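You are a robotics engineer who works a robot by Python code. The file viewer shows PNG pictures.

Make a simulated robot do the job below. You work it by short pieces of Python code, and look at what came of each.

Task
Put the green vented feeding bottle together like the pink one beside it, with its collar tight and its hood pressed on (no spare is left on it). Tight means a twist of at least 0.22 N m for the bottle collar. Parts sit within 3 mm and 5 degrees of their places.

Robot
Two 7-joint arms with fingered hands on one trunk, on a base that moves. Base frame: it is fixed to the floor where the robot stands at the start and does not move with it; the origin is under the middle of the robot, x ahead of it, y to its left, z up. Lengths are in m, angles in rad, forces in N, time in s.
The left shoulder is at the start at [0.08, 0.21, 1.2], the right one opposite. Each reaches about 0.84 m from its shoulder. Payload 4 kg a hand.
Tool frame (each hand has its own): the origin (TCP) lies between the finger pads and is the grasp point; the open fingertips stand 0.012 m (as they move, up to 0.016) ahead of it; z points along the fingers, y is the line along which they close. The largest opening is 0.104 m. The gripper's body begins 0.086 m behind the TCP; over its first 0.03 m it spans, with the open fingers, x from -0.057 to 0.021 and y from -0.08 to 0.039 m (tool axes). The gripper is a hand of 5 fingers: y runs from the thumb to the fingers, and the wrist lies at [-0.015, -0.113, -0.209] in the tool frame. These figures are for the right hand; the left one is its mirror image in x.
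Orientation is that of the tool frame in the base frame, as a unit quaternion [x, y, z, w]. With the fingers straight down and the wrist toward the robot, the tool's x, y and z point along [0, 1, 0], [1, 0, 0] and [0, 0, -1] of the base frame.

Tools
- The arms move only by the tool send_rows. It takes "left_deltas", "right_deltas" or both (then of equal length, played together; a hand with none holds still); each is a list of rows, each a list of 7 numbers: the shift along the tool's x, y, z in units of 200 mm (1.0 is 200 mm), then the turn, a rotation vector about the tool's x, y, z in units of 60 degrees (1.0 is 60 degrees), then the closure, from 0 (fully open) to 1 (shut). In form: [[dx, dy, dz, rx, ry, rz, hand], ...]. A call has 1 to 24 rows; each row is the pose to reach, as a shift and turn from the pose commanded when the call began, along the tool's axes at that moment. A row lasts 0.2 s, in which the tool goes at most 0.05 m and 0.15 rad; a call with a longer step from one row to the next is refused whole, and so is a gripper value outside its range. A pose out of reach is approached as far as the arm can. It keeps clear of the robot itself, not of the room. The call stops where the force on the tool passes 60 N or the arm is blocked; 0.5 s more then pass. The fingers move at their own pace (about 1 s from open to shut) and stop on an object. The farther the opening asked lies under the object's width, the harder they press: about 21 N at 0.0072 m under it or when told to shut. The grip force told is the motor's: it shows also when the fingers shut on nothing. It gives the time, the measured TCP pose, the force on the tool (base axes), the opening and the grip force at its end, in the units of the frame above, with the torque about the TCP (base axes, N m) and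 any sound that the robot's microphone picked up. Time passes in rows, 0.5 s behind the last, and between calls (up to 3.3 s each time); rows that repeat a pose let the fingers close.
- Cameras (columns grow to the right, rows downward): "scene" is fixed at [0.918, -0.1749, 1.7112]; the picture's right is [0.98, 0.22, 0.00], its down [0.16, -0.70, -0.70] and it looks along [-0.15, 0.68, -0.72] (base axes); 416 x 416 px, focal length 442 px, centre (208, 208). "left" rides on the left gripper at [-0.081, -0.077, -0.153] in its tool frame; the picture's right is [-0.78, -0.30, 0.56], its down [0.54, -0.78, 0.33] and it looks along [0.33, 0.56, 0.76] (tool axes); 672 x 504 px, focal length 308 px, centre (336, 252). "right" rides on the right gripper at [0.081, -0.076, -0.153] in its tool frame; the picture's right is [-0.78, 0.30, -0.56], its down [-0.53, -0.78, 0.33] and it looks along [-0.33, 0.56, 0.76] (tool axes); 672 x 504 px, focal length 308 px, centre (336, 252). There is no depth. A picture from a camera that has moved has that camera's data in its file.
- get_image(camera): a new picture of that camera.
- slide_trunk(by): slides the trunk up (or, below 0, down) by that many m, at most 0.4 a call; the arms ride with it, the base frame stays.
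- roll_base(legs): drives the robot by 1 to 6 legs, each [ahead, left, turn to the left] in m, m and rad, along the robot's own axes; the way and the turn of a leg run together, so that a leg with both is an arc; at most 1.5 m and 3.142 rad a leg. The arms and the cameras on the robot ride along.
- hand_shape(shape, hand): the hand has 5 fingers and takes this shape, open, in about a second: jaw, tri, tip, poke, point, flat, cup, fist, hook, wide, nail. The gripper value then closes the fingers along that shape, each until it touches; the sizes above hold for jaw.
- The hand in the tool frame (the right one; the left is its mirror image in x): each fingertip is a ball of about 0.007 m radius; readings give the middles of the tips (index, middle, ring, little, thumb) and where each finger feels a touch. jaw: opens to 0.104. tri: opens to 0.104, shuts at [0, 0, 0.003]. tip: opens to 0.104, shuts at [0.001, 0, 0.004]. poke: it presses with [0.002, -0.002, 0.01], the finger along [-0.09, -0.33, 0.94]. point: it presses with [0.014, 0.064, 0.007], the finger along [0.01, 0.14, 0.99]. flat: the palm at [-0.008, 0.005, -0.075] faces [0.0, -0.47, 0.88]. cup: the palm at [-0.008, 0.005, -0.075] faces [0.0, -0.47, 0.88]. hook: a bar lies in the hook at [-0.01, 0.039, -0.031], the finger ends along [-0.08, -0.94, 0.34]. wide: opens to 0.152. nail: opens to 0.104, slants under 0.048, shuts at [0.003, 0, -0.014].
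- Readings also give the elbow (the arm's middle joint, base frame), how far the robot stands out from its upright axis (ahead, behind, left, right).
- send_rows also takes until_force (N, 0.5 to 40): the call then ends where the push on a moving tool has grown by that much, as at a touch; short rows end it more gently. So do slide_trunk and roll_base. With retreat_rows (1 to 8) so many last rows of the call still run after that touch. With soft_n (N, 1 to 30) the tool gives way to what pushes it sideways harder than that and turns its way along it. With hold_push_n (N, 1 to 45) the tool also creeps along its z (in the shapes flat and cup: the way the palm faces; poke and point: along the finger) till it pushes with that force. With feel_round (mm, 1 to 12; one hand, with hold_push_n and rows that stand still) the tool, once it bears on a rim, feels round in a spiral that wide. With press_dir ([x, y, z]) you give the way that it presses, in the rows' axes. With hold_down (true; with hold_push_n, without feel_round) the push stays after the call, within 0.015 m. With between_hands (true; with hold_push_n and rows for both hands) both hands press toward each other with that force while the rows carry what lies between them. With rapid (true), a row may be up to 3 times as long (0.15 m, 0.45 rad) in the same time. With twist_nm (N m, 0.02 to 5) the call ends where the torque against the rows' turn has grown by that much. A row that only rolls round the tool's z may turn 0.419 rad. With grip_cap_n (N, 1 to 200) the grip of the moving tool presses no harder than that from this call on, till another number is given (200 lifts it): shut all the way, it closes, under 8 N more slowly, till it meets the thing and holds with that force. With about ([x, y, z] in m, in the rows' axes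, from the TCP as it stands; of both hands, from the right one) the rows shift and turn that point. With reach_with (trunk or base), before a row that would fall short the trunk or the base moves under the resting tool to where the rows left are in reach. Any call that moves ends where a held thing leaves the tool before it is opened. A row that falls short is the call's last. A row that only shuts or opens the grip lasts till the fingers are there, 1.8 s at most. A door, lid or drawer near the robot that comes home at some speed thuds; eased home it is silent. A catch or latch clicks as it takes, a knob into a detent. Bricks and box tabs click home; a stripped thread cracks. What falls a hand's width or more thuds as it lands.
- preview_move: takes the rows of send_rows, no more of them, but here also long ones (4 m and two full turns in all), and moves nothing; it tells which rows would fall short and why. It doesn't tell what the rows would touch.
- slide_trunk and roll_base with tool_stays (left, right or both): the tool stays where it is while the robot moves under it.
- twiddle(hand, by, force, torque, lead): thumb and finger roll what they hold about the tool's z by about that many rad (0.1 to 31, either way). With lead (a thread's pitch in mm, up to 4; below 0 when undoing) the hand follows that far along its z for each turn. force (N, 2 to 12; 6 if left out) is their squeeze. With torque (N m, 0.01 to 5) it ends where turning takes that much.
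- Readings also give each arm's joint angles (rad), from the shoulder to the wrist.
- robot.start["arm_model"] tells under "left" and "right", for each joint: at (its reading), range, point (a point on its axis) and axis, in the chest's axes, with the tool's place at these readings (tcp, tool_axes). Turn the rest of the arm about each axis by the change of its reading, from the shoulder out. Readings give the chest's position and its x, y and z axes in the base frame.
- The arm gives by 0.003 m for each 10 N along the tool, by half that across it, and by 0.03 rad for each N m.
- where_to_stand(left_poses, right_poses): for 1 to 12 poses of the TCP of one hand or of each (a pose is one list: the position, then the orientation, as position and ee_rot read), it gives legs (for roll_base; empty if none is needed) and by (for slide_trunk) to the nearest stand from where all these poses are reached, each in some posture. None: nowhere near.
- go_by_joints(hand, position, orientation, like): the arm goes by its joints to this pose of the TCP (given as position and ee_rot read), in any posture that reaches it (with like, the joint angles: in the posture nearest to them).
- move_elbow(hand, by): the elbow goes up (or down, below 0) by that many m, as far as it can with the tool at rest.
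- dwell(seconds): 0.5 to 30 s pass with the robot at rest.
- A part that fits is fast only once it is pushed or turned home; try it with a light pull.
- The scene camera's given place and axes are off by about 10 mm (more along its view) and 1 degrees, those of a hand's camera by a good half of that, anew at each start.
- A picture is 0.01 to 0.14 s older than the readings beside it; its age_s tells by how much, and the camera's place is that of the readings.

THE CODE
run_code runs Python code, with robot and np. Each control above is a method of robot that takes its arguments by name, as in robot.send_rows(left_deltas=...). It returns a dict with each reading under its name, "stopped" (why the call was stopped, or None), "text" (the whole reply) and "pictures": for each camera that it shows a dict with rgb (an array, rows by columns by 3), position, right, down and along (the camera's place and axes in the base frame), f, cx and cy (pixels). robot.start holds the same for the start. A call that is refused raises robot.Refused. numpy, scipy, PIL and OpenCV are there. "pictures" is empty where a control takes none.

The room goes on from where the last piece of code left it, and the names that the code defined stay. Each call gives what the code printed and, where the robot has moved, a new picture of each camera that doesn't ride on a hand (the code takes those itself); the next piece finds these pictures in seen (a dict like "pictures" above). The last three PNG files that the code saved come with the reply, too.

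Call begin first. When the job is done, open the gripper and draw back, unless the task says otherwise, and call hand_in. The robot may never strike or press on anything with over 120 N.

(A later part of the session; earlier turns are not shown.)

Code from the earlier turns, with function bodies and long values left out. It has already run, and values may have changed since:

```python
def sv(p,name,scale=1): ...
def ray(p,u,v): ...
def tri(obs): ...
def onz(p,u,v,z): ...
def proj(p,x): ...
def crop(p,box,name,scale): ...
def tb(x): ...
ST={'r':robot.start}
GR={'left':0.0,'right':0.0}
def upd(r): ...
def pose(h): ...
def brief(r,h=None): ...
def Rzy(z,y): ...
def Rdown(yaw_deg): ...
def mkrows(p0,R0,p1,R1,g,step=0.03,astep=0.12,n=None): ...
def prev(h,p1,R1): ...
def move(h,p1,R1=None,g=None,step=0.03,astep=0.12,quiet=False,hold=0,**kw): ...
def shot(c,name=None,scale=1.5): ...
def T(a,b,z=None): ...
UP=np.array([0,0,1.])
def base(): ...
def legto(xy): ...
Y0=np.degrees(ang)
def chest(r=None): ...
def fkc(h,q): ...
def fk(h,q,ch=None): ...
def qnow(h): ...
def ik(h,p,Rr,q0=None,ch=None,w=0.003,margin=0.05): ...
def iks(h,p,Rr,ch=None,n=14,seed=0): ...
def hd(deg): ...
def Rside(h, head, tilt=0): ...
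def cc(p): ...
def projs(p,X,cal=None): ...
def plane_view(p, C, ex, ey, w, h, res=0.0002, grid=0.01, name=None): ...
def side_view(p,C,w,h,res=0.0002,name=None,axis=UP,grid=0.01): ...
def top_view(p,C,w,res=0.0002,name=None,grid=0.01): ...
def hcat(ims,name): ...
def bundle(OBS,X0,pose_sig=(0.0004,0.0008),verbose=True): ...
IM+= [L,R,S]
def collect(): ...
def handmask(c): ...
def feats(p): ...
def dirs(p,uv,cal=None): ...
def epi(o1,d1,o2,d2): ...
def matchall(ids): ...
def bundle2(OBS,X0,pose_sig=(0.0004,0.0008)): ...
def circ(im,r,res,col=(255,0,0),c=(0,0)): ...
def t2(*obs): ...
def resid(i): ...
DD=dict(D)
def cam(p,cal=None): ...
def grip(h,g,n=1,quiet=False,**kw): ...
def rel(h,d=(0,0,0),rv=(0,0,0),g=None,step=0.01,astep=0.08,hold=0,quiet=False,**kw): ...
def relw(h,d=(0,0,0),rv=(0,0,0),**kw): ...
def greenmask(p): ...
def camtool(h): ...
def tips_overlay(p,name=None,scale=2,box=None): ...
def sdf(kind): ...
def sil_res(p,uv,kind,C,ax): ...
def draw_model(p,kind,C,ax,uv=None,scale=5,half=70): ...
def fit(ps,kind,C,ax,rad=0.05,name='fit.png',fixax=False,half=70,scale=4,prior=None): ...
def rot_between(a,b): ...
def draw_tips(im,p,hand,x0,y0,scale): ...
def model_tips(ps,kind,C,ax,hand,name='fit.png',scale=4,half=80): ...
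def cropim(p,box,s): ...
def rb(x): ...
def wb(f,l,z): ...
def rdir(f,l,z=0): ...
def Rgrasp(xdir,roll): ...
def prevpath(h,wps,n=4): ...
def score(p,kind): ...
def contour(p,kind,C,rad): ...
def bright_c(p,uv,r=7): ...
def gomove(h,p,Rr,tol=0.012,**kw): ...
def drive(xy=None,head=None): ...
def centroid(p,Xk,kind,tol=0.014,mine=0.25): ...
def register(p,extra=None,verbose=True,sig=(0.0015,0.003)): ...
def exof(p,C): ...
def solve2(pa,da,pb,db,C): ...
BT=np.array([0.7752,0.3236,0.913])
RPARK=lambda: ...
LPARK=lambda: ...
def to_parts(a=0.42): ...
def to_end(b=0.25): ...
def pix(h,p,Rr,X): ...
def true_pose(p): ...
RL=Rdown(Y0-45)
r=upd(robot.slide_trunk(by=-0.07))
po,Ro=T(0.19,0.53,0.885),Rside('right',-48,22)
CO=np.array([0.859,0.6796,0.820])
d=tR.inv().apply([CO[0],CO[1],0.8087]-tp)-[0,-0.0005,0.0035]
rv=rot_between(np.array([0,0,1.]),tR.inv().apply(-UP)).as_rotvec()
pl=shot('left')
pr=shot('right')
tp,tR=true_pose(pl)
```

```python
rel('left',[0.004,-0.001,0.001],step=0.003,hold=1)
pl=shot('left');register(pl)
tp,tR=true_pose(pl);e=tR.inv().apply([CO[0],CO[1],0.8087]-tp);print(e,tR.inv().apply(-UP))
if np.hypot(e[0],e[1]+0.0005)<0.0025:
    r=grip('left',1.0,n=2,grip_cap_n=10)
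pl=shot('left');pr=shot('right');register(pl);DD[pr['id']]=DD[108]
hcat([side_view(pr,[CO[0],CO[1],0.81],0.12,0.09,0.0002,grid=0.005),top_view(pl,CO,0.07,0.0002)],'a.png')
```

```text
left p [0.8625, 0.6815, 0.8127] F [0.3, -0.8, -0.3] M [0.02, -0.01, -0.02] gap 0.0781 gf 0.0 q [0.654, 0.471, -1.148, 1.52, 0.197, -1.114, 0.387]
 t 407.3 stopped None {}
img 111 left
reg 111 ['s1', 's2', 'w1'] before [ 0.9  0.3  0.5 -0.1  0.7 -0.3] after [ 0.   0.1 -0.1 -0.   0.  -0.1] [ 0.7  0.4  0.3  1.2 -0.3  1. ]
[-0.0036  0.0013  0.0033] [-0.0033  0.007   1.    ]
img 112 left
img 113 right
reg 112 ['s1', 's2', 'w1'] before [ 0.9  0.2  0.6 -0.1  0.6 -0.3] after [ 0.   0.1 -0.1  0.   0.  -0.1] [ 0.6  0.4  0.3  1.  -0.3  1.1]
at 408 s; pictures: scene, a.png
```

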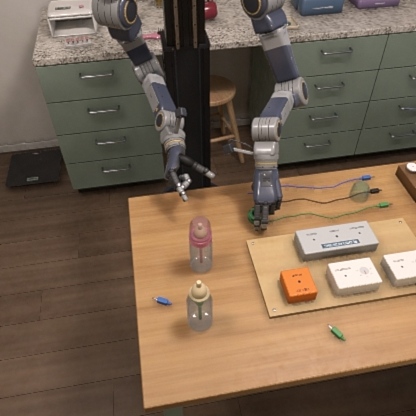

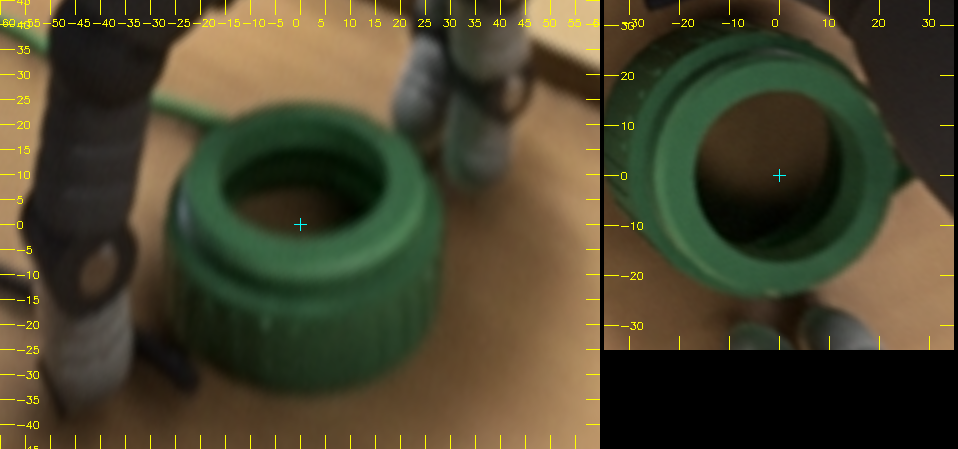

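```python
for it in range(5):
    tp,tR=true_pose(pl);e=tR.inv().apply([CO[0],CO[1],0.8087]-tp)-[0,-0.0005,0.0035];print('err',np.round(e*1000,1))
    if np.linalg.norm(e)<0.0016: break
    rel('left',e*0.6,step=0.002,hold=2)
    pl=shot('left');register(pl,verbose=False)
if np.linalg.norm(e)<0.0025:
    r=grip('left',1.0,n=2,grip_cap_n=10)
pl=shot('left');pr=shot('right');register(pl);DD[pr['id']]=DD[108]
hcat([side_view(pr,[CO[0],CO[1],0.81],0.12,0.09,0.0002,grid=0.005),top_view(pl,CO,0.07,0.0002)],'a.png')
```

```text
err [-3.6  1.7 -0.1]
left p [0.8597, 0.6794, 0.8131] F [0.4, 0.4, -0.1] M [-0.05, 0.01, -0.02] gap 0.0781 gf 0.2 q [0.639, 0.478, -1.143, 1.513, 0.195, -1.115, 0.398]
 t 410.5 stopped None {}
img 114 left
err [ 0.2 -1.   1.4]
left p [0.8593, 0.6797, 0.8116] F [-0.7, 0.2, 1.5] M [-0.07, -0.03, -0.01] gap 0.0782 gf 0.1 q [0.646, 0.471, -1.147, 1.518, 0.192, -1.112, 0.394]
 t 411.5 stopped None {'left_touch': [None, [0.0108, 0.0481, 0.0118], None, None, None]}
img 115 left
err [ 0.7  0.6 -0.9]
left p [0.8597, 0.6798, 0.8113] F [0.0, -0.5, 1.3] M [0.01, 0.01, -0.01] gap 0.0473 gf 10.1 q [0.646, 0.471, -1.147, 1.517, 0.192, -1.112, 0.394]
 t 413.6 stopped None {'left_touch': [[-0.0091, 0.0257, 0.0042], [0.0054, 0.0253, 0.0043], None, None, [-0.0005, -0.0271, 0.0039]]}
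  tips [[-0.0095, 0.0305, 0.0038], [0.008, 0.0301, 0.0042], [0.0255, -0.0065, -0.0584], [0.0359, -0.0085, -0.0651], [-0.0001, -0.0328, 0.0032]]
img 116 left
img 117 right
reg 116 ['s1', 's2', 'w1'] before [ 1.2 -0.6  0.2 -0.6 -0.  -0.6] after [ 0.1  0.  -0.1  0.1 -0.  -0.1] [ 1.4 -0.3 -0.3  0.3 -2.4  0.1]
at 414 s; pictures: scene, a.png
```

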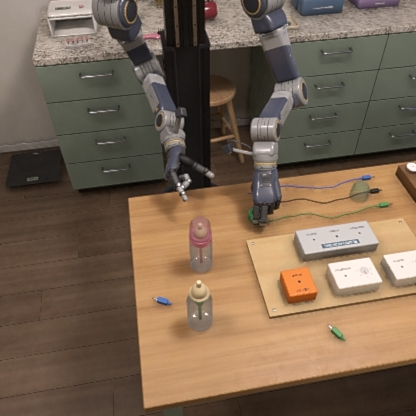

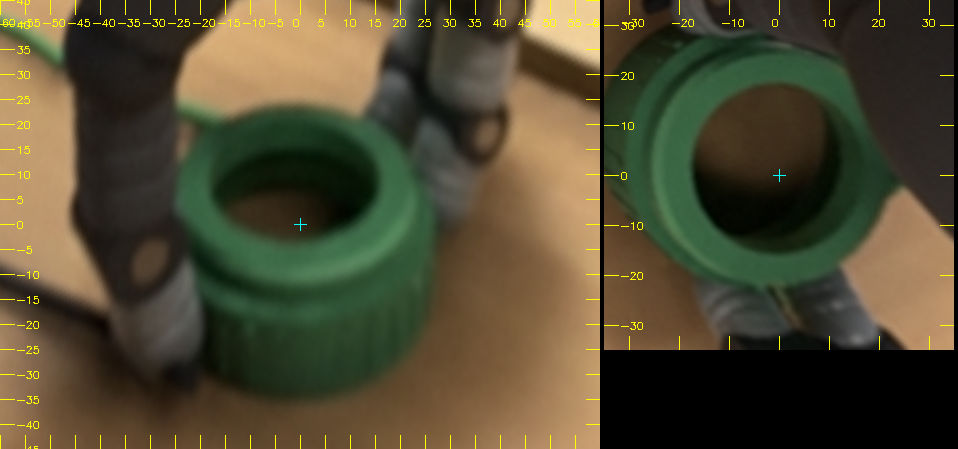

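```python
ims=[cropim(IM[116],(250,220,450,400),2)]
relw('left',[0,0,0.02],step=0.005)
ims.append(cropim(shot('left'),(250,220,450,400),2))
relw('left',[0,0,0.1],step=0.02)
relw('right',[0,0,0.05],step=0.02,quiet=True)
r=upd(robot.slide_trunk(by=0.07))
gomove('left',wb(0.40,0.22,1.08),pose('left')[1],step=0.02)
gomove('right',*RPARK())
r=upd(robot.hand_shape(shape='jaw',hand='right'));GR['right']=0
to_end()
brief(ST['r']);ims.append(cropim(shot('left'),(250,220,450,400),2));hcat(ims,'b.png')
```

```text
left p [0.8605, 0.6811, 0.832] F [-0.5, -0.5, -0.1] M [-0.02, -0.02, 0.01] gap 0.0467 gf 10.2 q [0.635, 0.496, -1.127, 1.564, 0.211, -1.173, 0.396]
 t 417.0 stopped None {'left_touch': [[-0.0084, 0.0252, 0.0044], [0.0069, 0.0252, 0.0041], None, None, [-0.0009, -0.0277, 0.0034]]}
img 118 left
left p [0.8606, 0.6814, 0.9323] F [0.4, -0.1, -0.3] M [0.01, -0.01, 0.01] gap 0.0465 gf 10.6 q [0.557, 0.682, -1.016, 1.728, 0.346, -1.463, 0.445]
 t 418.5 stopped None {'left_touch': [[-0.0074, 0.0246, 0.004], [0.0065, 0.0251, 0.004], None, None, [-0.0002, -0.0281, 0.0026]]}
left p [0.9061, 0.8427, 1.0806] F [-0.7, 0.0, -0.2] M [0.0, 0.0, -0.02] gap 0.0462 gf 9.6 q [1.033, 0.564, -0.949, 2.283, 0.571, -1.855, 0.211]
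 t 423.8 stopped None {'left_touch': [[-0.0074, 0.0243, 0.0035], [0.006, 0.0254, 0.004], None, None, [-0.001, -0.0275, 0.0036]]}
 err mm [0.7 1.1 0.6] deg 0.23
right p [0.5008, 0.7209, 1.0716] F [0.3, -0.3, 0.2] M [0.03, -0.03, -0.01] gap 0.0927 gf 0.0 q [-0.394, -0.937, 0.431, 2.412, 0.272, -0.295, 1.379]
 t 425.8 stopped None {'left_touch': [[-0.0085, 0.0241, 0.0036], [0.0061, 0.0243, 0.0046], None, None, [-0.0002, -0.0285, 0.0027]]}
 err mm [ 0.2 -1.8  1.6] deg 0.38
drive None [-0.4377  1.0004] -90.9 t 430.8 None
drive None [-0.4282  0.753 ] 0.7 t 436.5 None
drive None [-0.4133  0.254 ] 0.8 t 439.7 None
left p [0.5218, 0.5524, 1.0792] F [0.2, 0.4, 0.0] M [0.03, -0.05, -0.01] gap 0.0466 gf 10.0 q [1.031, 0.565, -0.949, 2.279, 0.571, -1.855, 0.213]
right p [0.6539, 0.15, 1.0728] F [-0.6, 0.2, -0.5] M [-0.04, -0.02, 0.0] gap 0.0963 gf 0.0 q [-0.394, -0.937, 0.431, 2.412, 0.272, -0.293, 1.379]
 t 439.7 stopped None {'left_touch': [[-0.0082, 0.0238, 0.0039], [0.007, 0.0248, 0.0034], None, None, [0.0, -0.0279, 0.0033]]}
img 119 left
at 440 s; pictures: scene, b.png
```

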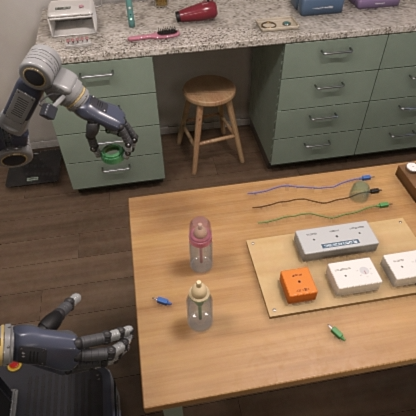

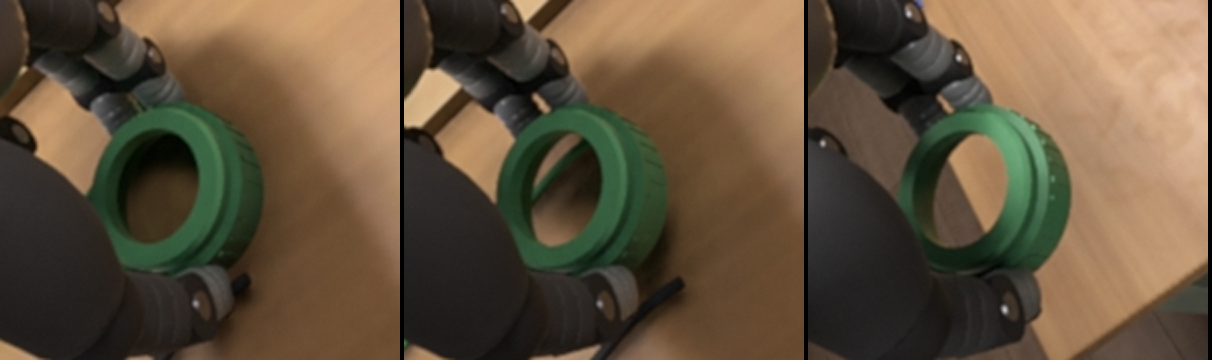

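```python
q=qnow('left')
for psi in (40,20,0,-30,-60,-90,-110,-130):
    q,e=ik('left',np.array([BT[0],BT[1],0.915]),Rdown(Y0+psi),q);print(psi,q,round(e,4))
po,Ro=np.array([BT[0],BT[1],0.872])-0.09*hd(80)+0.015*hd(-10),Rside('right',80,6)
W=[(po+[0,0,0.1]-0.03*hd(80),Ro),(po,Ro)]
if prevpath('right',W):
    for p,Rr in W: gomove('right',p,Rr)
RL=Rdown(Y0-55)
W=[(T(0.06,0.25,1.06),RL),(np.array([BT[0],BT[1],0.985]),RL)]
if prevpath('left',W):
    for p,Rr in W: gomove('left',p,Rr,step=0.02)
pl=shot('left','l0.png');pr=shot('right','r0.png');register(pl);register(pr)
hcat([side_view(p,BT+[0,0,0.04],0.10,0.13,0.0002,grid=0.005) for p in (pl,pr)],'a.png')
```

```text
40 [-0.4482  1.0054 -0.99    0.7434  0.1529 -1.6069  1.7536] 0.0003
20 [-0.2816  0.9309 -1.0897  0.9778  0.1494 -1.4764  1.4866] 0.0
0 [-0.121   0.8894 -1.1716  1.1275  0.2095 -1.294   1.1777] 0.0
-30 [ 0.0639  0.8949 -1.2509  1.1913  0.4983 -1.0059  0.5811] 0.0001
-60 [ 0.0924  0.9247 -1.1714  1.06    0.9899 -0.9205 -0.272 ] 0.0001
-90 [-0.0455  1.0109 -0.9968  0.7343  1.3598 -1.1332 -1.0866] 0.0001
-110 [-0.217   1.1431 -0.9173  0.3588  1.4883 -1.3283 -1.5727] 0.0002
-130 [-0.3519  1.2474 -0.91    0.0849  1.5045 -1.4692 -1.9672] 0.0142
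every row is in reach
right p [0.8142, 0.2078, 0.971] F [-0.1, 0.2, -0.1] M [0.0, -0.02, -0.02] gap 0.0963 gf 0.1 q [-1.864, -0.967, 1.108, 1.161, 0.182, 0.735, 2.231]
 t 444.6 stopped None {'left_touch': [[-0.0081, 0.0247, 0.0047], [0.0066, 0.0255, 0.0031], None, None, [-0.0005, -0.0283, 0.0029]]}
 err mm [-2. -2. -1.] deg 0.2
right p [0.8141, 0.2204, 0.9294] F [0.4, 0.0, 0.1] M [0.02, -0.01, 0.02] gap 0.0963 gf 0.1 q [-1.855, -0.581, 1.604, 1.002, -0.62, 0.857, 2.557]
 t 445.7 stopped None {'left_touch': [[-0.0078, 0.0229, 0.0039], [0.0071, 0.0251, 0.0036], None, None, [-0.0001, -0.0275, 0.0025]]}
 err mm [  4.5 -18.7  57.4] deg 0.53
Traceback (most recent call last):
  File "code79", line 8, in <module>
    for p,Rr in W: gomove('right',p,Rr)
                   ~~~~~~^^^^^^^^^^^^^^
  File "code55", line 4, in gomove
    if r['stopped'] or np.linalg.norm(pose(h)[0]-p)>tol: raise RuntimeError('short/stopped '+str(r['stopped']))
                                                         ^^^^^^^^^^^^^^^^^^^^^^^^^^^^^^^^^^^^^^^^^^^^^^^^^^^^^^
RuntimeError: short/stopped None
at 446 s; pictures: scene
```

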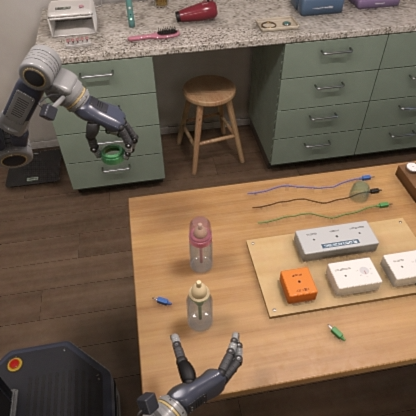

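```python
print(tb(np.array(ST['r']['right_elbow'])),ST['r']['right_elbow'])
pp,Rr=T(-0.03,-0.02,1.03),Rside('right',60,10)
if prevpath('right',[(pp,Rr)]): gomove('right',pp,Rr)
q,e=ik('right',pp,Rr,[0.6,-0.1,-0.3,1.9,1.2,-1.0,0.2]);print(q,e,tb(fk('right',q)[2][3]),fk('right',q)[2][3][2])
for s in np.linspace(0,1,6):
    x,_,pts=fk('right',qnow('right')*(1-s)+q*s);print(tb(x),round(x[2],3),tb(pts[3]),round(pts[3][2],3))
```

```text
[-0.2992 -0.125 ] [0.4912, -0.1118, 1.0555]
every row is in reach
right p [0.6977, 0.0904, 1.0283] F [-0.5, -1.1, 0.2] M [0.01, -0.02, 0.02] gap 0.0963 gf 0.0 q [-0.672, -0.867, 0.88, 1.859, -0.73, 0.593, 2.721]
 t 449.8 stopped None {'left_touch': [[-0.0076, 0.0244, 0.0043], [0.0072, 0.0257, 0.0031], None, None, [0.0002, -0.0279, 0.0031]]}
 err mm [-1.3  1.4 -1.7] deg 0.34
[ 0.8953 -0.2454  0.1528  1.8619  1.4583 -1.434  -0.038 ] 4.5883164319631314e-05 [-0.3864  0.112 ] 1.0173637391760184
[-0.0323 -0.0204] 1.029 [-0.5243 -0.0989] 1.119
[-0.0203 -0.1379] 1.005 [-0.5349 -0.0259] 1.092
[-0.0559 -0.188 ] 0.925 [-0.5184  0.0394] 1.068
[-0.0622 -0.1384] 0.874 [-0.4813  0.0874] 1.048
[-0.0313 -0.0623] 0.919 [-0.4335  0.112 ] 1.031
[-0.03 -0.02] 1.03 [-0.3864  0.112 ] 1.017
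at 450 s; pictures: scene
```

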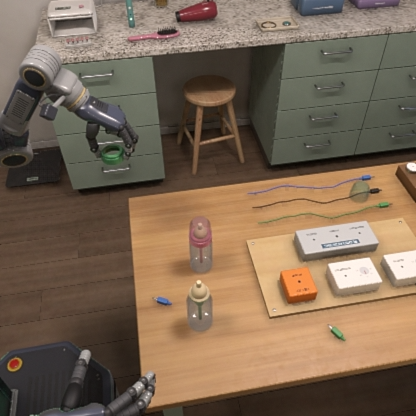

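```python
q,e=ik('right',pp,Rr,[0.2,-0.2,0.5,1.86,1.3,-1.2,0.1],w=0.01);q,e=ik('right',pp,Rr,q);print(q,e)
r=upd(robot.go_by_joints(hand='right',position=list(pp),orientation=list(Rr.as_quat()),like=list(q)));brief(r,'right')
W=[(po+[0,0,0.1]-0.03*hd(80),Ro),(po,Ro)]
if prevpath('right',W):
    for p,Rr in W: gomove('right',p,Rr)
RL=Rdown(Y0-55)
W=[(T(0.06,0.25,1.06),RL),(np.array([BT[0],BT[1],0.985]),RL)]
if prevpath('left',W):
    for p,Rr in W: gomove('left',p,Rr,step=0.02)
pl=shot('left','l0.png');pr=shot('right','r0.png');register(pl);register(pr)
hcat([side_view(p,BT+[0,0,0.04],0.10,0.13,0.0002,grid=0.005) for p in (pl,pr)],'a.png')
```

```text
[ 0.3257 -0.3067  0.5796  1.8617  1.5792 -1.27   -0.0295] 3.279658549657914e-07
right p [0.7009, 0.0903, 1.0313] F [-0.2, -0.3, -0.7] M [0.05, 0.0, 0.0] gap 0.0963 gf 0.1 q [0.307, -0.309, 0.6, 1.857, 1.592, -1.274, -0.03]
 t 456.6 stopped None {'left_touch': [[-0.0076, 0.0243, 0.0043], [0.0071, 0.0254, 0.0033], None, None, [-0.0008, -0.0272, 0.0033]]}
every row is in reach
right p [0.8154, 0.2079, 0.9687] F [0.7, -0.1, -0.1] M [0.01, 0.0, -0.01] gap 0.0963 gf 0.1 q [0.197, 0.274, 0.489, 1.148, 1.393, -1.372, -0.232]
 t 459.1 stopped None {'left_touch': [[-0.0085, 0.024, 0.0038], [0.0067, 0.0248, 0.0022], None, None, [-0.0008, -0.0285, 0.0031]]}
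 err mm [-0.8 -1.9 -3.3] deg 0.15
right p [0.8075, 0.2387, 0.8718] F [0.9, -0.3, -0.2] M [-0.01, 0.0, -0.02] gap 0.0963 gf 0.0 q [0.187, 0.333, 0.501, 0.733, 1.454, -1.3, -0.599]
 t 460.5 stopped None {'left_touch': [[-0.0077, 0.0241, 0.0038], [0.0065, 0.025, 0.0028], None, None, [0.0006, -0.0281, 0.0035]]}
 err mm [-2.1 -0.4 -0.2] deg 0.15
every row is in reach
left p [0.6802, 0.3749, 1.06] F [0.5, -0.3, -0.1] M [-0.01, -0.02, -0.01] gap 0.0467 gf 9.8 q [0.365, 0.864, -0.97, 1.733, 0.857, -1.484, -0.044]
 t 464.1 stopped None {'left_touch': [[-0.0073, 0.0254, 0.0038], [0.0059, 0.025, 0.004], None, None, [-0.0005, -0.0279, 0.0029]]}
 err mm [2.3 2.1 0. ] deg 0.23
left p [0.7717, 0.3215, 0.9847] F [-0.1, 0.4, 1.1] M [0.04, 0.03, 0.0] gap 0.0464 gf 10.2 q [0.073, 0.913, -0.984, 1.258, 0.799, -1.161, -0.098]
 t 466.1 stopped None {'left_touch': [[-0.0078, 0.0248, 0.003], [0.0072, 0.0251, 0.0039], None, None, [-0.0005, -0.0277, 0.0025]]}
 err mm [-3.5 -2.1 -0.3] deg 0.3
img 120 left
img 121 right
reg 120 ['s1'] before [ 0.3 -0.7] after [ 0. -0.] [ 0.1 -0.3  0.2  0.6  0.2 -0. ]
no marks
at 467 s; pictures: scene, l0.png, r0.png, a.png
```

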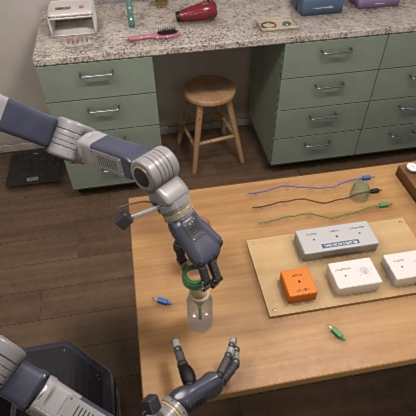

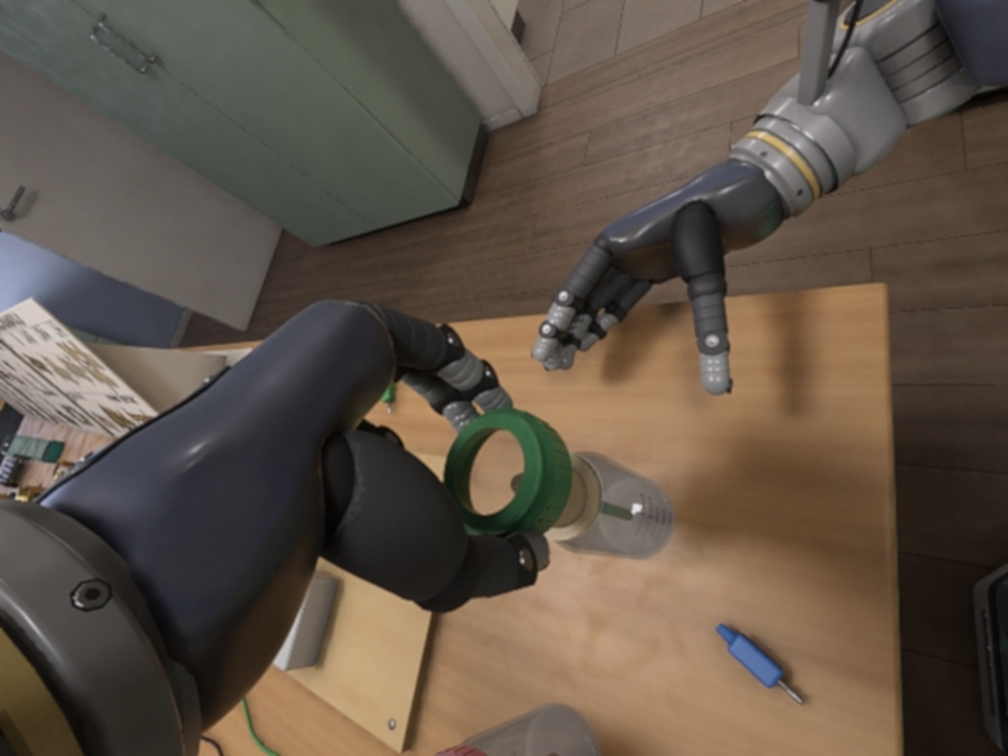

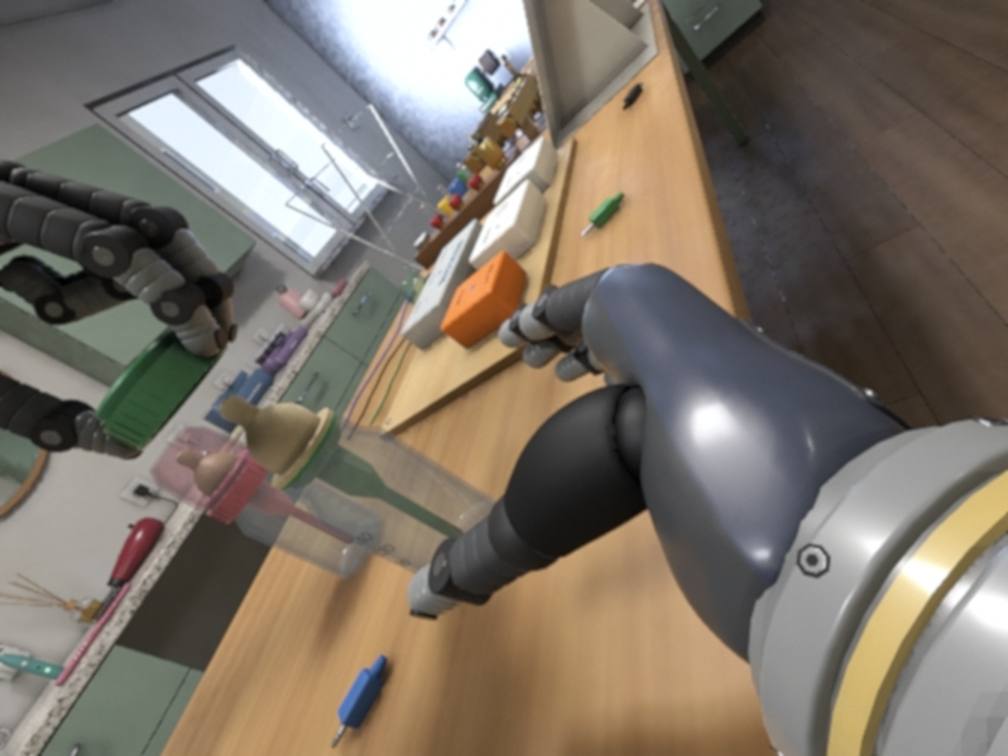

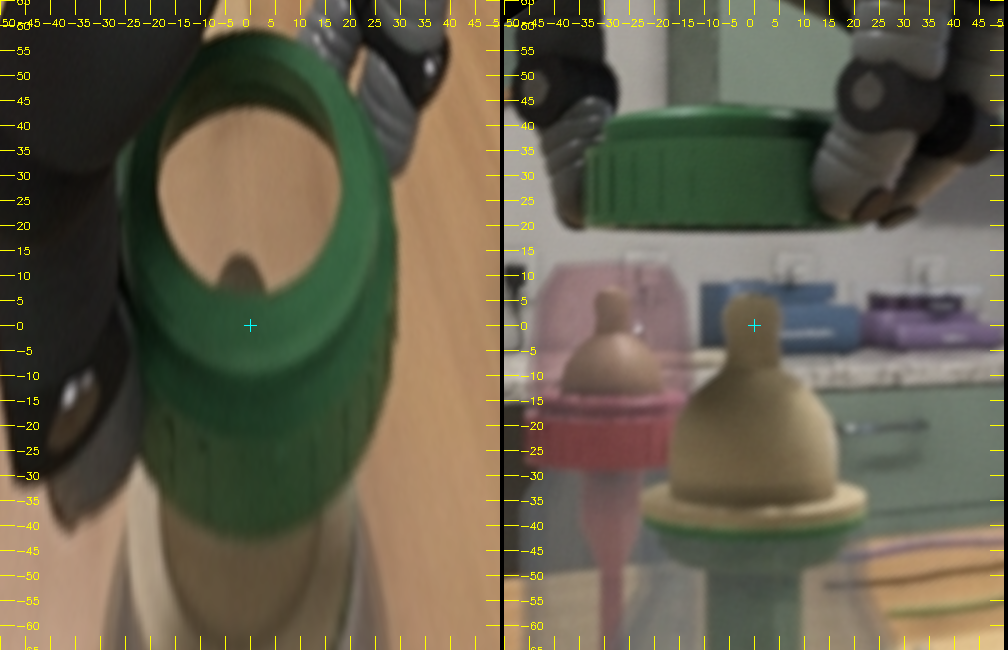

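```python
relw('left',solve2(pl,-1.5,pr,6.0,BT)+[0,0,-0.005],step=0.003,hold=1)
relw('left',[0,0,-0.03],step=0.004,hold=2)
def look2(zc=0.02,h=0.10):
    global pl,pr
    pl=shot('left');pr=shot('right');register(pl,verbose=False)
    hcat([side_view(pl,BT+[0,0,zc-0.015],0.08,h+0.05,0.0002,grid=0.005),side_view(pr,BT+[0,0,zc],0.09,h,0.00014,grid=0.005)],'a.png')
look2()
```

```text
left p [0.7795, 0.3261, 0.9789] F [0.4, -0.1, -0.5] M [-0.02, 0.0, 0.02] gap 0.0464 gf 10.2 q [0.065, 0.92, -0.977, 1.218, 0.81, -1.138, -0.124]
 t 470.0 stopped None {'left_touch': [[-0.0075, 0.0251, 0.0034], [0.0061, 0.0254, 0.0036], None, None, [0.0004, -0.0289, 0.0031]]}
left p [0.7775, 0.327, 0.9489] F [-0.8, -0.3, 0.2] M [-0.01, 0.0, 0.01] gap 0.0465 gf 9.9 q [0.07, 0.878, -1.009, 1.171, 0.803, -1.061, -0.152]
 t 472.1 stopped None {'left_touch': [[-0.0082, 0.0247, 0.0039], [0.0074, 0.0246, 0.0047], None, None, [-0.0001, -0.0282, 0.003]]}
img 122 left
img 123 right
at 472 s; pictures: scene, a.png
```

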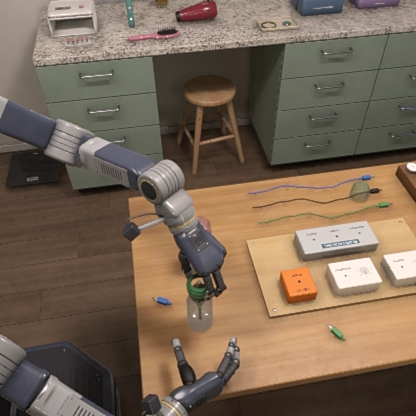

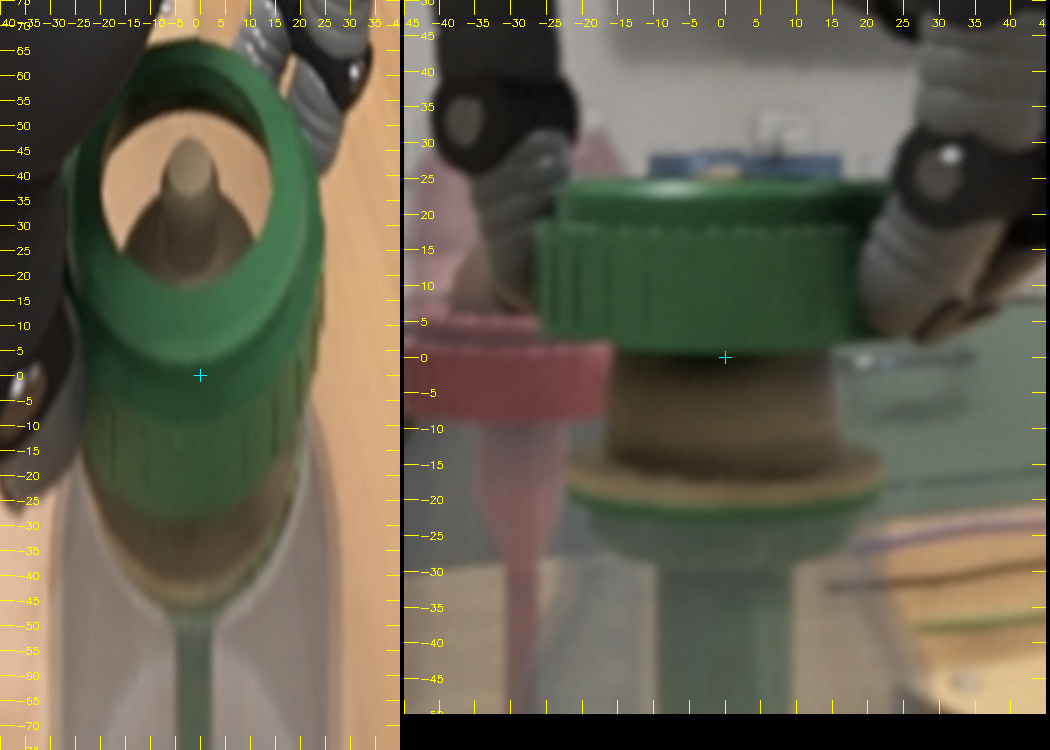

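```python
relw('left',solve2(pl,0.7,pr,-1.3,BT)+[0,0,-0.014],step=0.002,hold=2)
look2()
```

```text
left p [0.7786, 0.3244, 0.935] F [0.0, 0.3, 0.2] M [0.0, -0.01, 0.02] gap 0.0465 gf 9.8 q [0.063, 0.857, -1.012, 1.15, 0.794, -1.031, -0.162]
 t 476.3 stopped None {'left_touch': [[-0.0079, 0.0253, 0.0038], [0.0077, 0.0252, 0.0046], None, None, [-0.0006, -0.028, 0.0032]]}
img 124 left
img 125 right
at 476 s; pictures: scene, a.png
```

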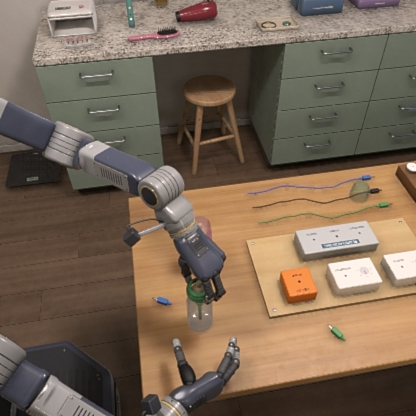

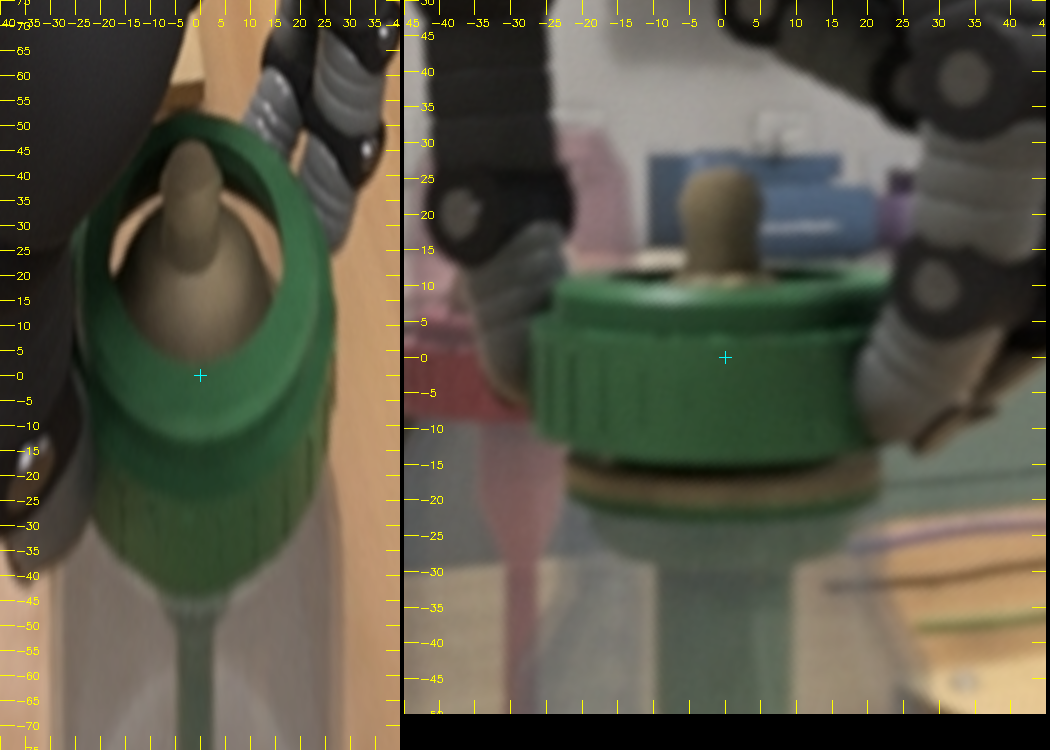

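```python
r=relw('left',solve2(pl,-0.5,pr,-0.6,BT)+[0,0,-0.004],step=0.001,hold=1)
r=relw('left',[0,0,-0.016],step=0.001,until_force=3)
look2()
```

```text
left p [0.7776, 0.3259, 0.9313] F [-0.1, -0.2, 0.2] M [-0.01, 0.01, 0.02] gap 0.0464 gf 10.7 q [0.065, 0.85, -1.014, 1.148, 0.791, -1.023, -0.168]
 t 479.8 stopped None {'left_touch': [[-0.0069, 0.0254, 0.0037], [0.0074, 0.0245, 0.0036], None, None, [-0.0012, -0.0281, 0.0028]]}
left p [0.7782, 0.3243, 0.921] F [0.5, -0.1, 0.6] M [0.04, 0.02, 0.0] gap 0.0463 gf 10.2 q [0.059, 0.838, -1.012, 1.126, 0.789, -1.002, -0.18]
 t 483.1 stopped stopped in row 14 (left hand): the force on the tool changed by as much as was asked; the commanded pose now lies on the row's line, as far along as the tool got {'left_touch': [[-0.0081, 0.0253, 0.0046], [0.0066, 0.0246, 0.0035], None, None, [-0.0018, -0.0287, 0.0032]]}
img 126 left
img 127 right
no marks
at 483 s; pictures: scene, a.png
```

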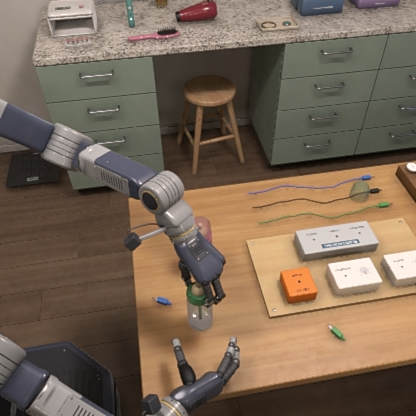

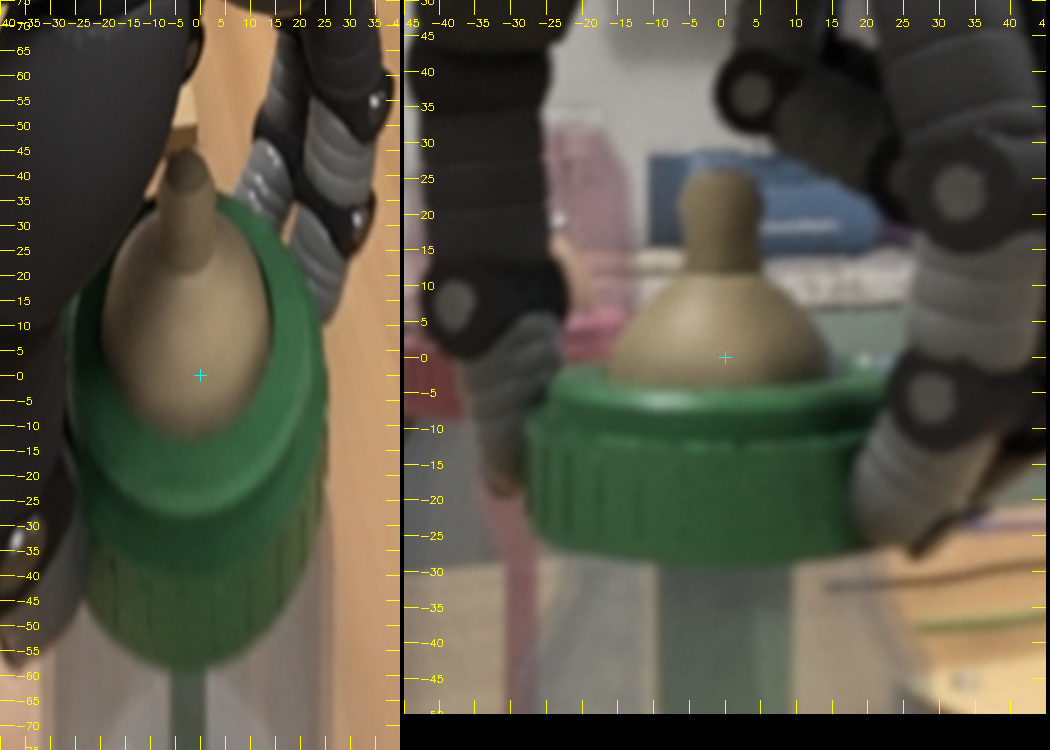

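```python
tp,tR=pose('right')
tgt=np.array([BT[0],BT[1],0.862])-tR.apply([0,-0.001,0.001])
print(tR.inv().apply(tgt-tp))
relw('right',(tgt-tp)-0.04*hd(80),step=0.008)
relw('right',tgt-pose('right')[0],step=0.005,hold=2)
pl=shot('left','l0.png');pr=shot('right','r0.png')
hcat([side_view(pr,BT+[0,0,-0.01],0.14,0.14,0.0002,grid=0.005),top_view(pl,[BT[0],BT[1],0.865],0.16,0.00025)],'a.png')
tp,tR=pose('right');print(tR.inv().apply([BT[0],BT[1],0.862]-tp))
```

```text
[-0.0003 -0.0124  0.0897]
right p [0.7827, 0.2858, 0.8624] F [0.1, 0.5, 0.2] M [-0.01, -0.04, 0.0] gap 0.0963 gf 0.0 q [0.01, 0.257, 0.496, 0.789, 1.585, -1.173, -0.63]
 t 487.8 stopped None {'left_touch': [[-0.0076, 0.0247, 0.0041], [0.0069, 0.0244, 0.0043], None, None, [0.0001, -0.0286, 0.0025]]}
right p [0.7791, 0.3215, 0.8619] F [-0.5, -2.0, -1.3] M [-0.03, 0.02, 0.03] gap 0.0963 gf 0.2 q [-0.098, 0.255, 0.48, 0.791, 1.66, -1.072, -0.651]
 t 489.9 stopped None {'left_touch': [[-0.0079, 0.025, 0.0042], [0.0075, 0.0253, 0.0045], None, None, [0.0002, -0.0277, 0.003]]}
img 128 left
img 129 right
[ 0.0004 -0.0033  0.0029]
at 491 s; pictures: scene, l0.png, r0.png, a.png
```

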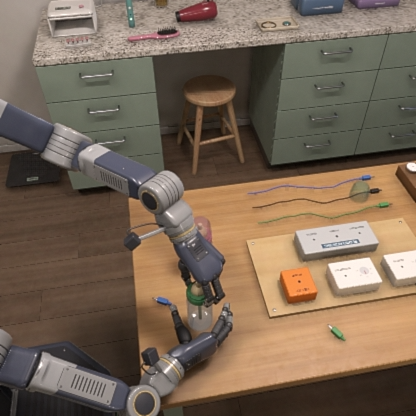

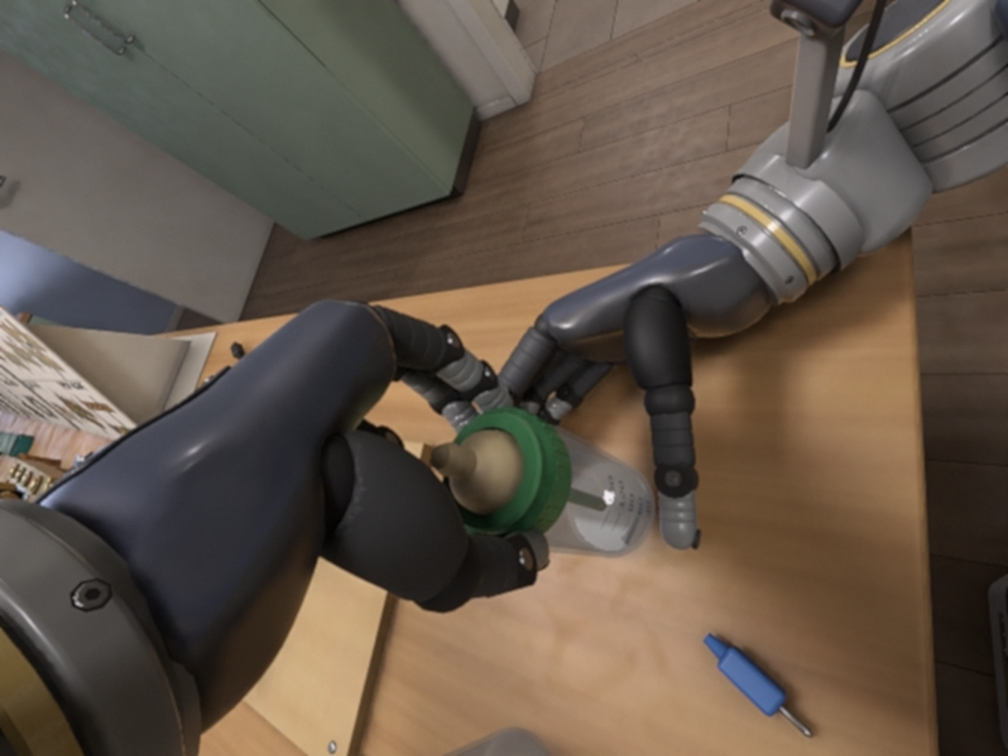

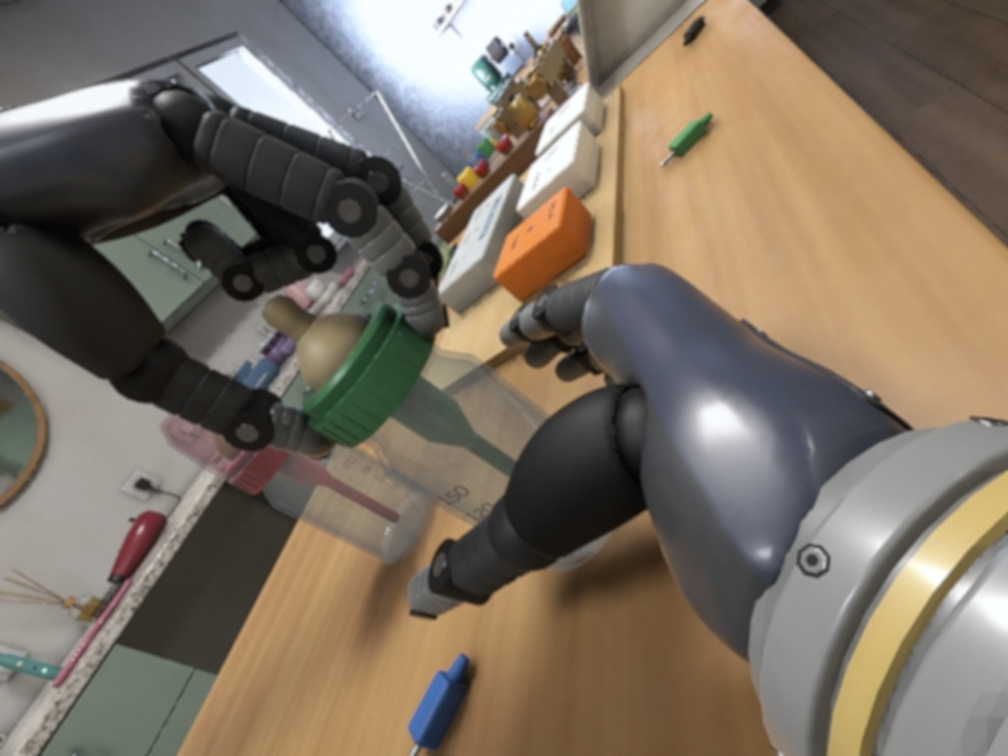

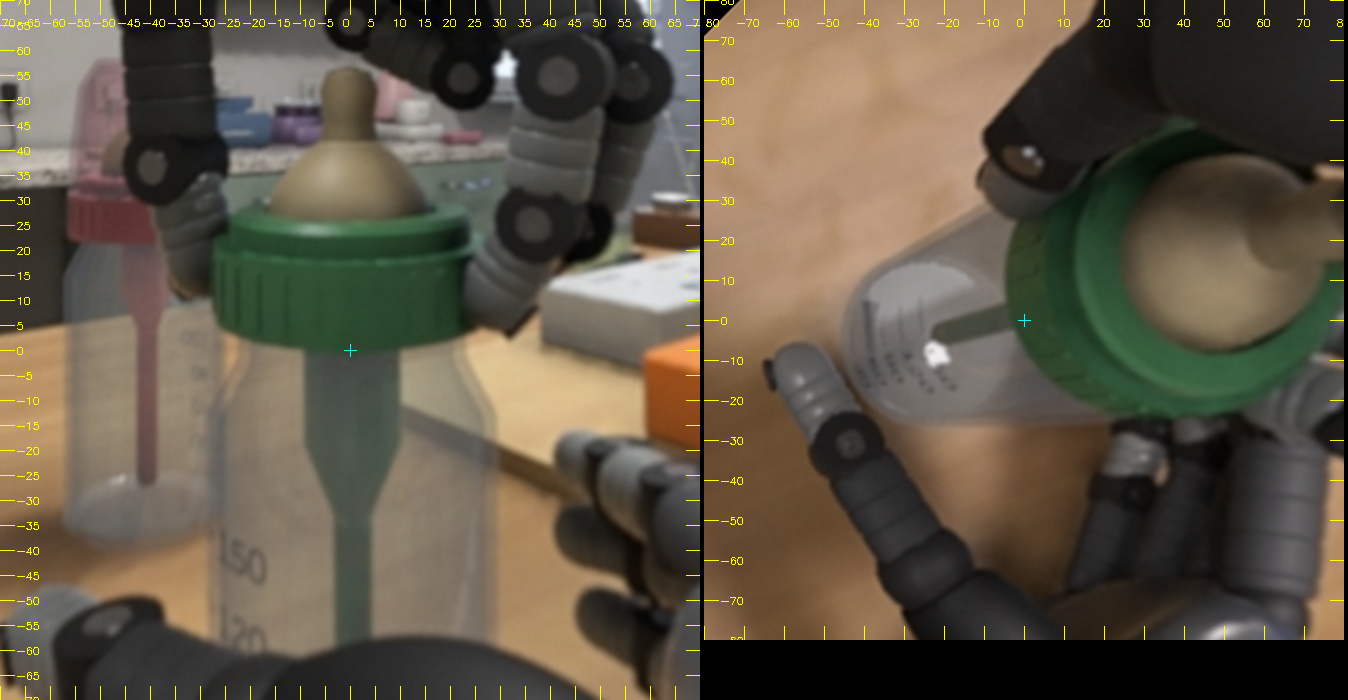

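```python
rel('right',[0,-0.0015,0.001],step=0.002,hold=1)
r=grip('right',0.3,quiet=True)
r=grip('right',1.0,n=2,grip_cap_n=4);brief(r,'left')
r=grip('right',1.0,n=4,grip_cap_n=15);brief(r,'left')
def lookR(name='a.png'):
    global pr
    pr=shot('right');return side_view(pr,BT+[0,0,0.0],0.10,0.12,0.00016,grid=0.005,name=name)
lookR();
```

```text
right p [0.7765, 0.3226, 0.8634] F [0.4, 0.3, 0.6] M [0.02, -0.01, -0.01] gap 0.0963 gf 0.1 q [-0.106, 0.248, 0.48, 0.799, 1.665, -1.066, -0.648]
 t 493.2 stopped None {'left_touch': [[-0.008, 0.0253, 0.003], [0.0062, 0.025, 0.0043], None, None, [0.0006, -0.0277, 0.0019]]}
right p [0.7764, 0.3228, 0.8634] F [0.4, -0.5, 0.2] M [-0.03, 0.02, 0.05] gap 0.0525 gf 4.3 q [-0.105, 0.25, 0.48, 0.799, 1.665, -1.068, -0.649]
 t 496.2 stopped None {'left_touch': [[-0.0084, 0.0248, 0.0043], [0.0069, 0.0256, 0.0041], None, None, [-0.0008, -0.0273, 0.0032]], 'right_touch': [[0.0064, 0.0281, 0.0045], [-0.0109, 0.0286, 0.0042], [-0.0273, 0.0273, 0.001], None, [0.0006, -0.0287, 0.0032]]}
  tips [[0.0054, 0.033, 0.0038], [-0.0114, 0.0334, 0.0038], [-0.0277, 0.0321, -0.0008], [-0.0422, 0.0288, -0.0122], [-0.0001, -0.0347, 0.0032]]
left p [0.7771, 0.3261, 0.9206] F [-0.3, 0.2, 2.5] M [0.0, -0.05, -0.03] gap 0.0459 gf 9.8 q [0.063, 0.834, -1.014, 1.131, 0.787, -1.002, -0.182]
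 t 496.2 stopped None {'left_touch': [[-0.0084, 0.0248, 0.0043], [0.0069, 0.0256, 0.0041], None, None, [-0.0008, -0.0273, 0.0032]], 'right_touch': [[0.0064, 0.0281, 0.0045], [-0.0109, 0.0286, 0.0042], [-0.0273, 0.0273, 0.001], None, [0.0006, -0.0287, 0.0032]]}
right p [0.7764, 0.3228, 0.8635] F [0.9, 1.2, 0.6] M [0.0, -0.05, -0.03] gap 0.0498 gf 14.5 q [-0.106, 0.25, 0.48, 0.798, 1.667, -1.068, -0.651]
 t 497.2 stopped None {'left_touch': [[-0.008, 0.0245, 0.0028], [0.0069, 0.0246, 0.0041], None, None, [-0.0009, -0.0284, 0.0026]], 'right_touch': [[0.0065, 0.0279, 0.004], [-0.0115, 0.0268, 0.004], [-0.0271, 0.0273, 0.001], None, [-0.0004, -0.0297, 0.0031]]}
  tips [[0.0068, 0.0323, 0.0038], [-0.0114, 0.0334, 0.0038], [-0.0267, 0.0324, -0.0003], [-0.0422, 0.0288, -0.0122], [0.0002, -0.0341, 0.0031]]
left p [0.7771, 0.3261, 0.9206] F [-0.8, 0.6, 1.9] M [0.0, -0.01, -0.01] gap 0.0456 gf 10.0 q [0.063, 0.834, -1.014, 1.131, 0.787, -1.002, -0.18]
 t 497.2 stopped None {'left_touch': [[-0.008, 0.0245, 0.0028], [0.0069, 0.0246, 0.0041], None, None, [-0.0009, -0.0284, 0.0026]], 'right_touch': [[0.0065, 0.0279, 0.004], [-0.0115, 0.0268, 0.004], [-0.0271, 0.0273, 0.001], None, [-0.0004, -0.0297, 0.0031]]}
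img 130 right
at 497 s; pictures: scene, a.png
```

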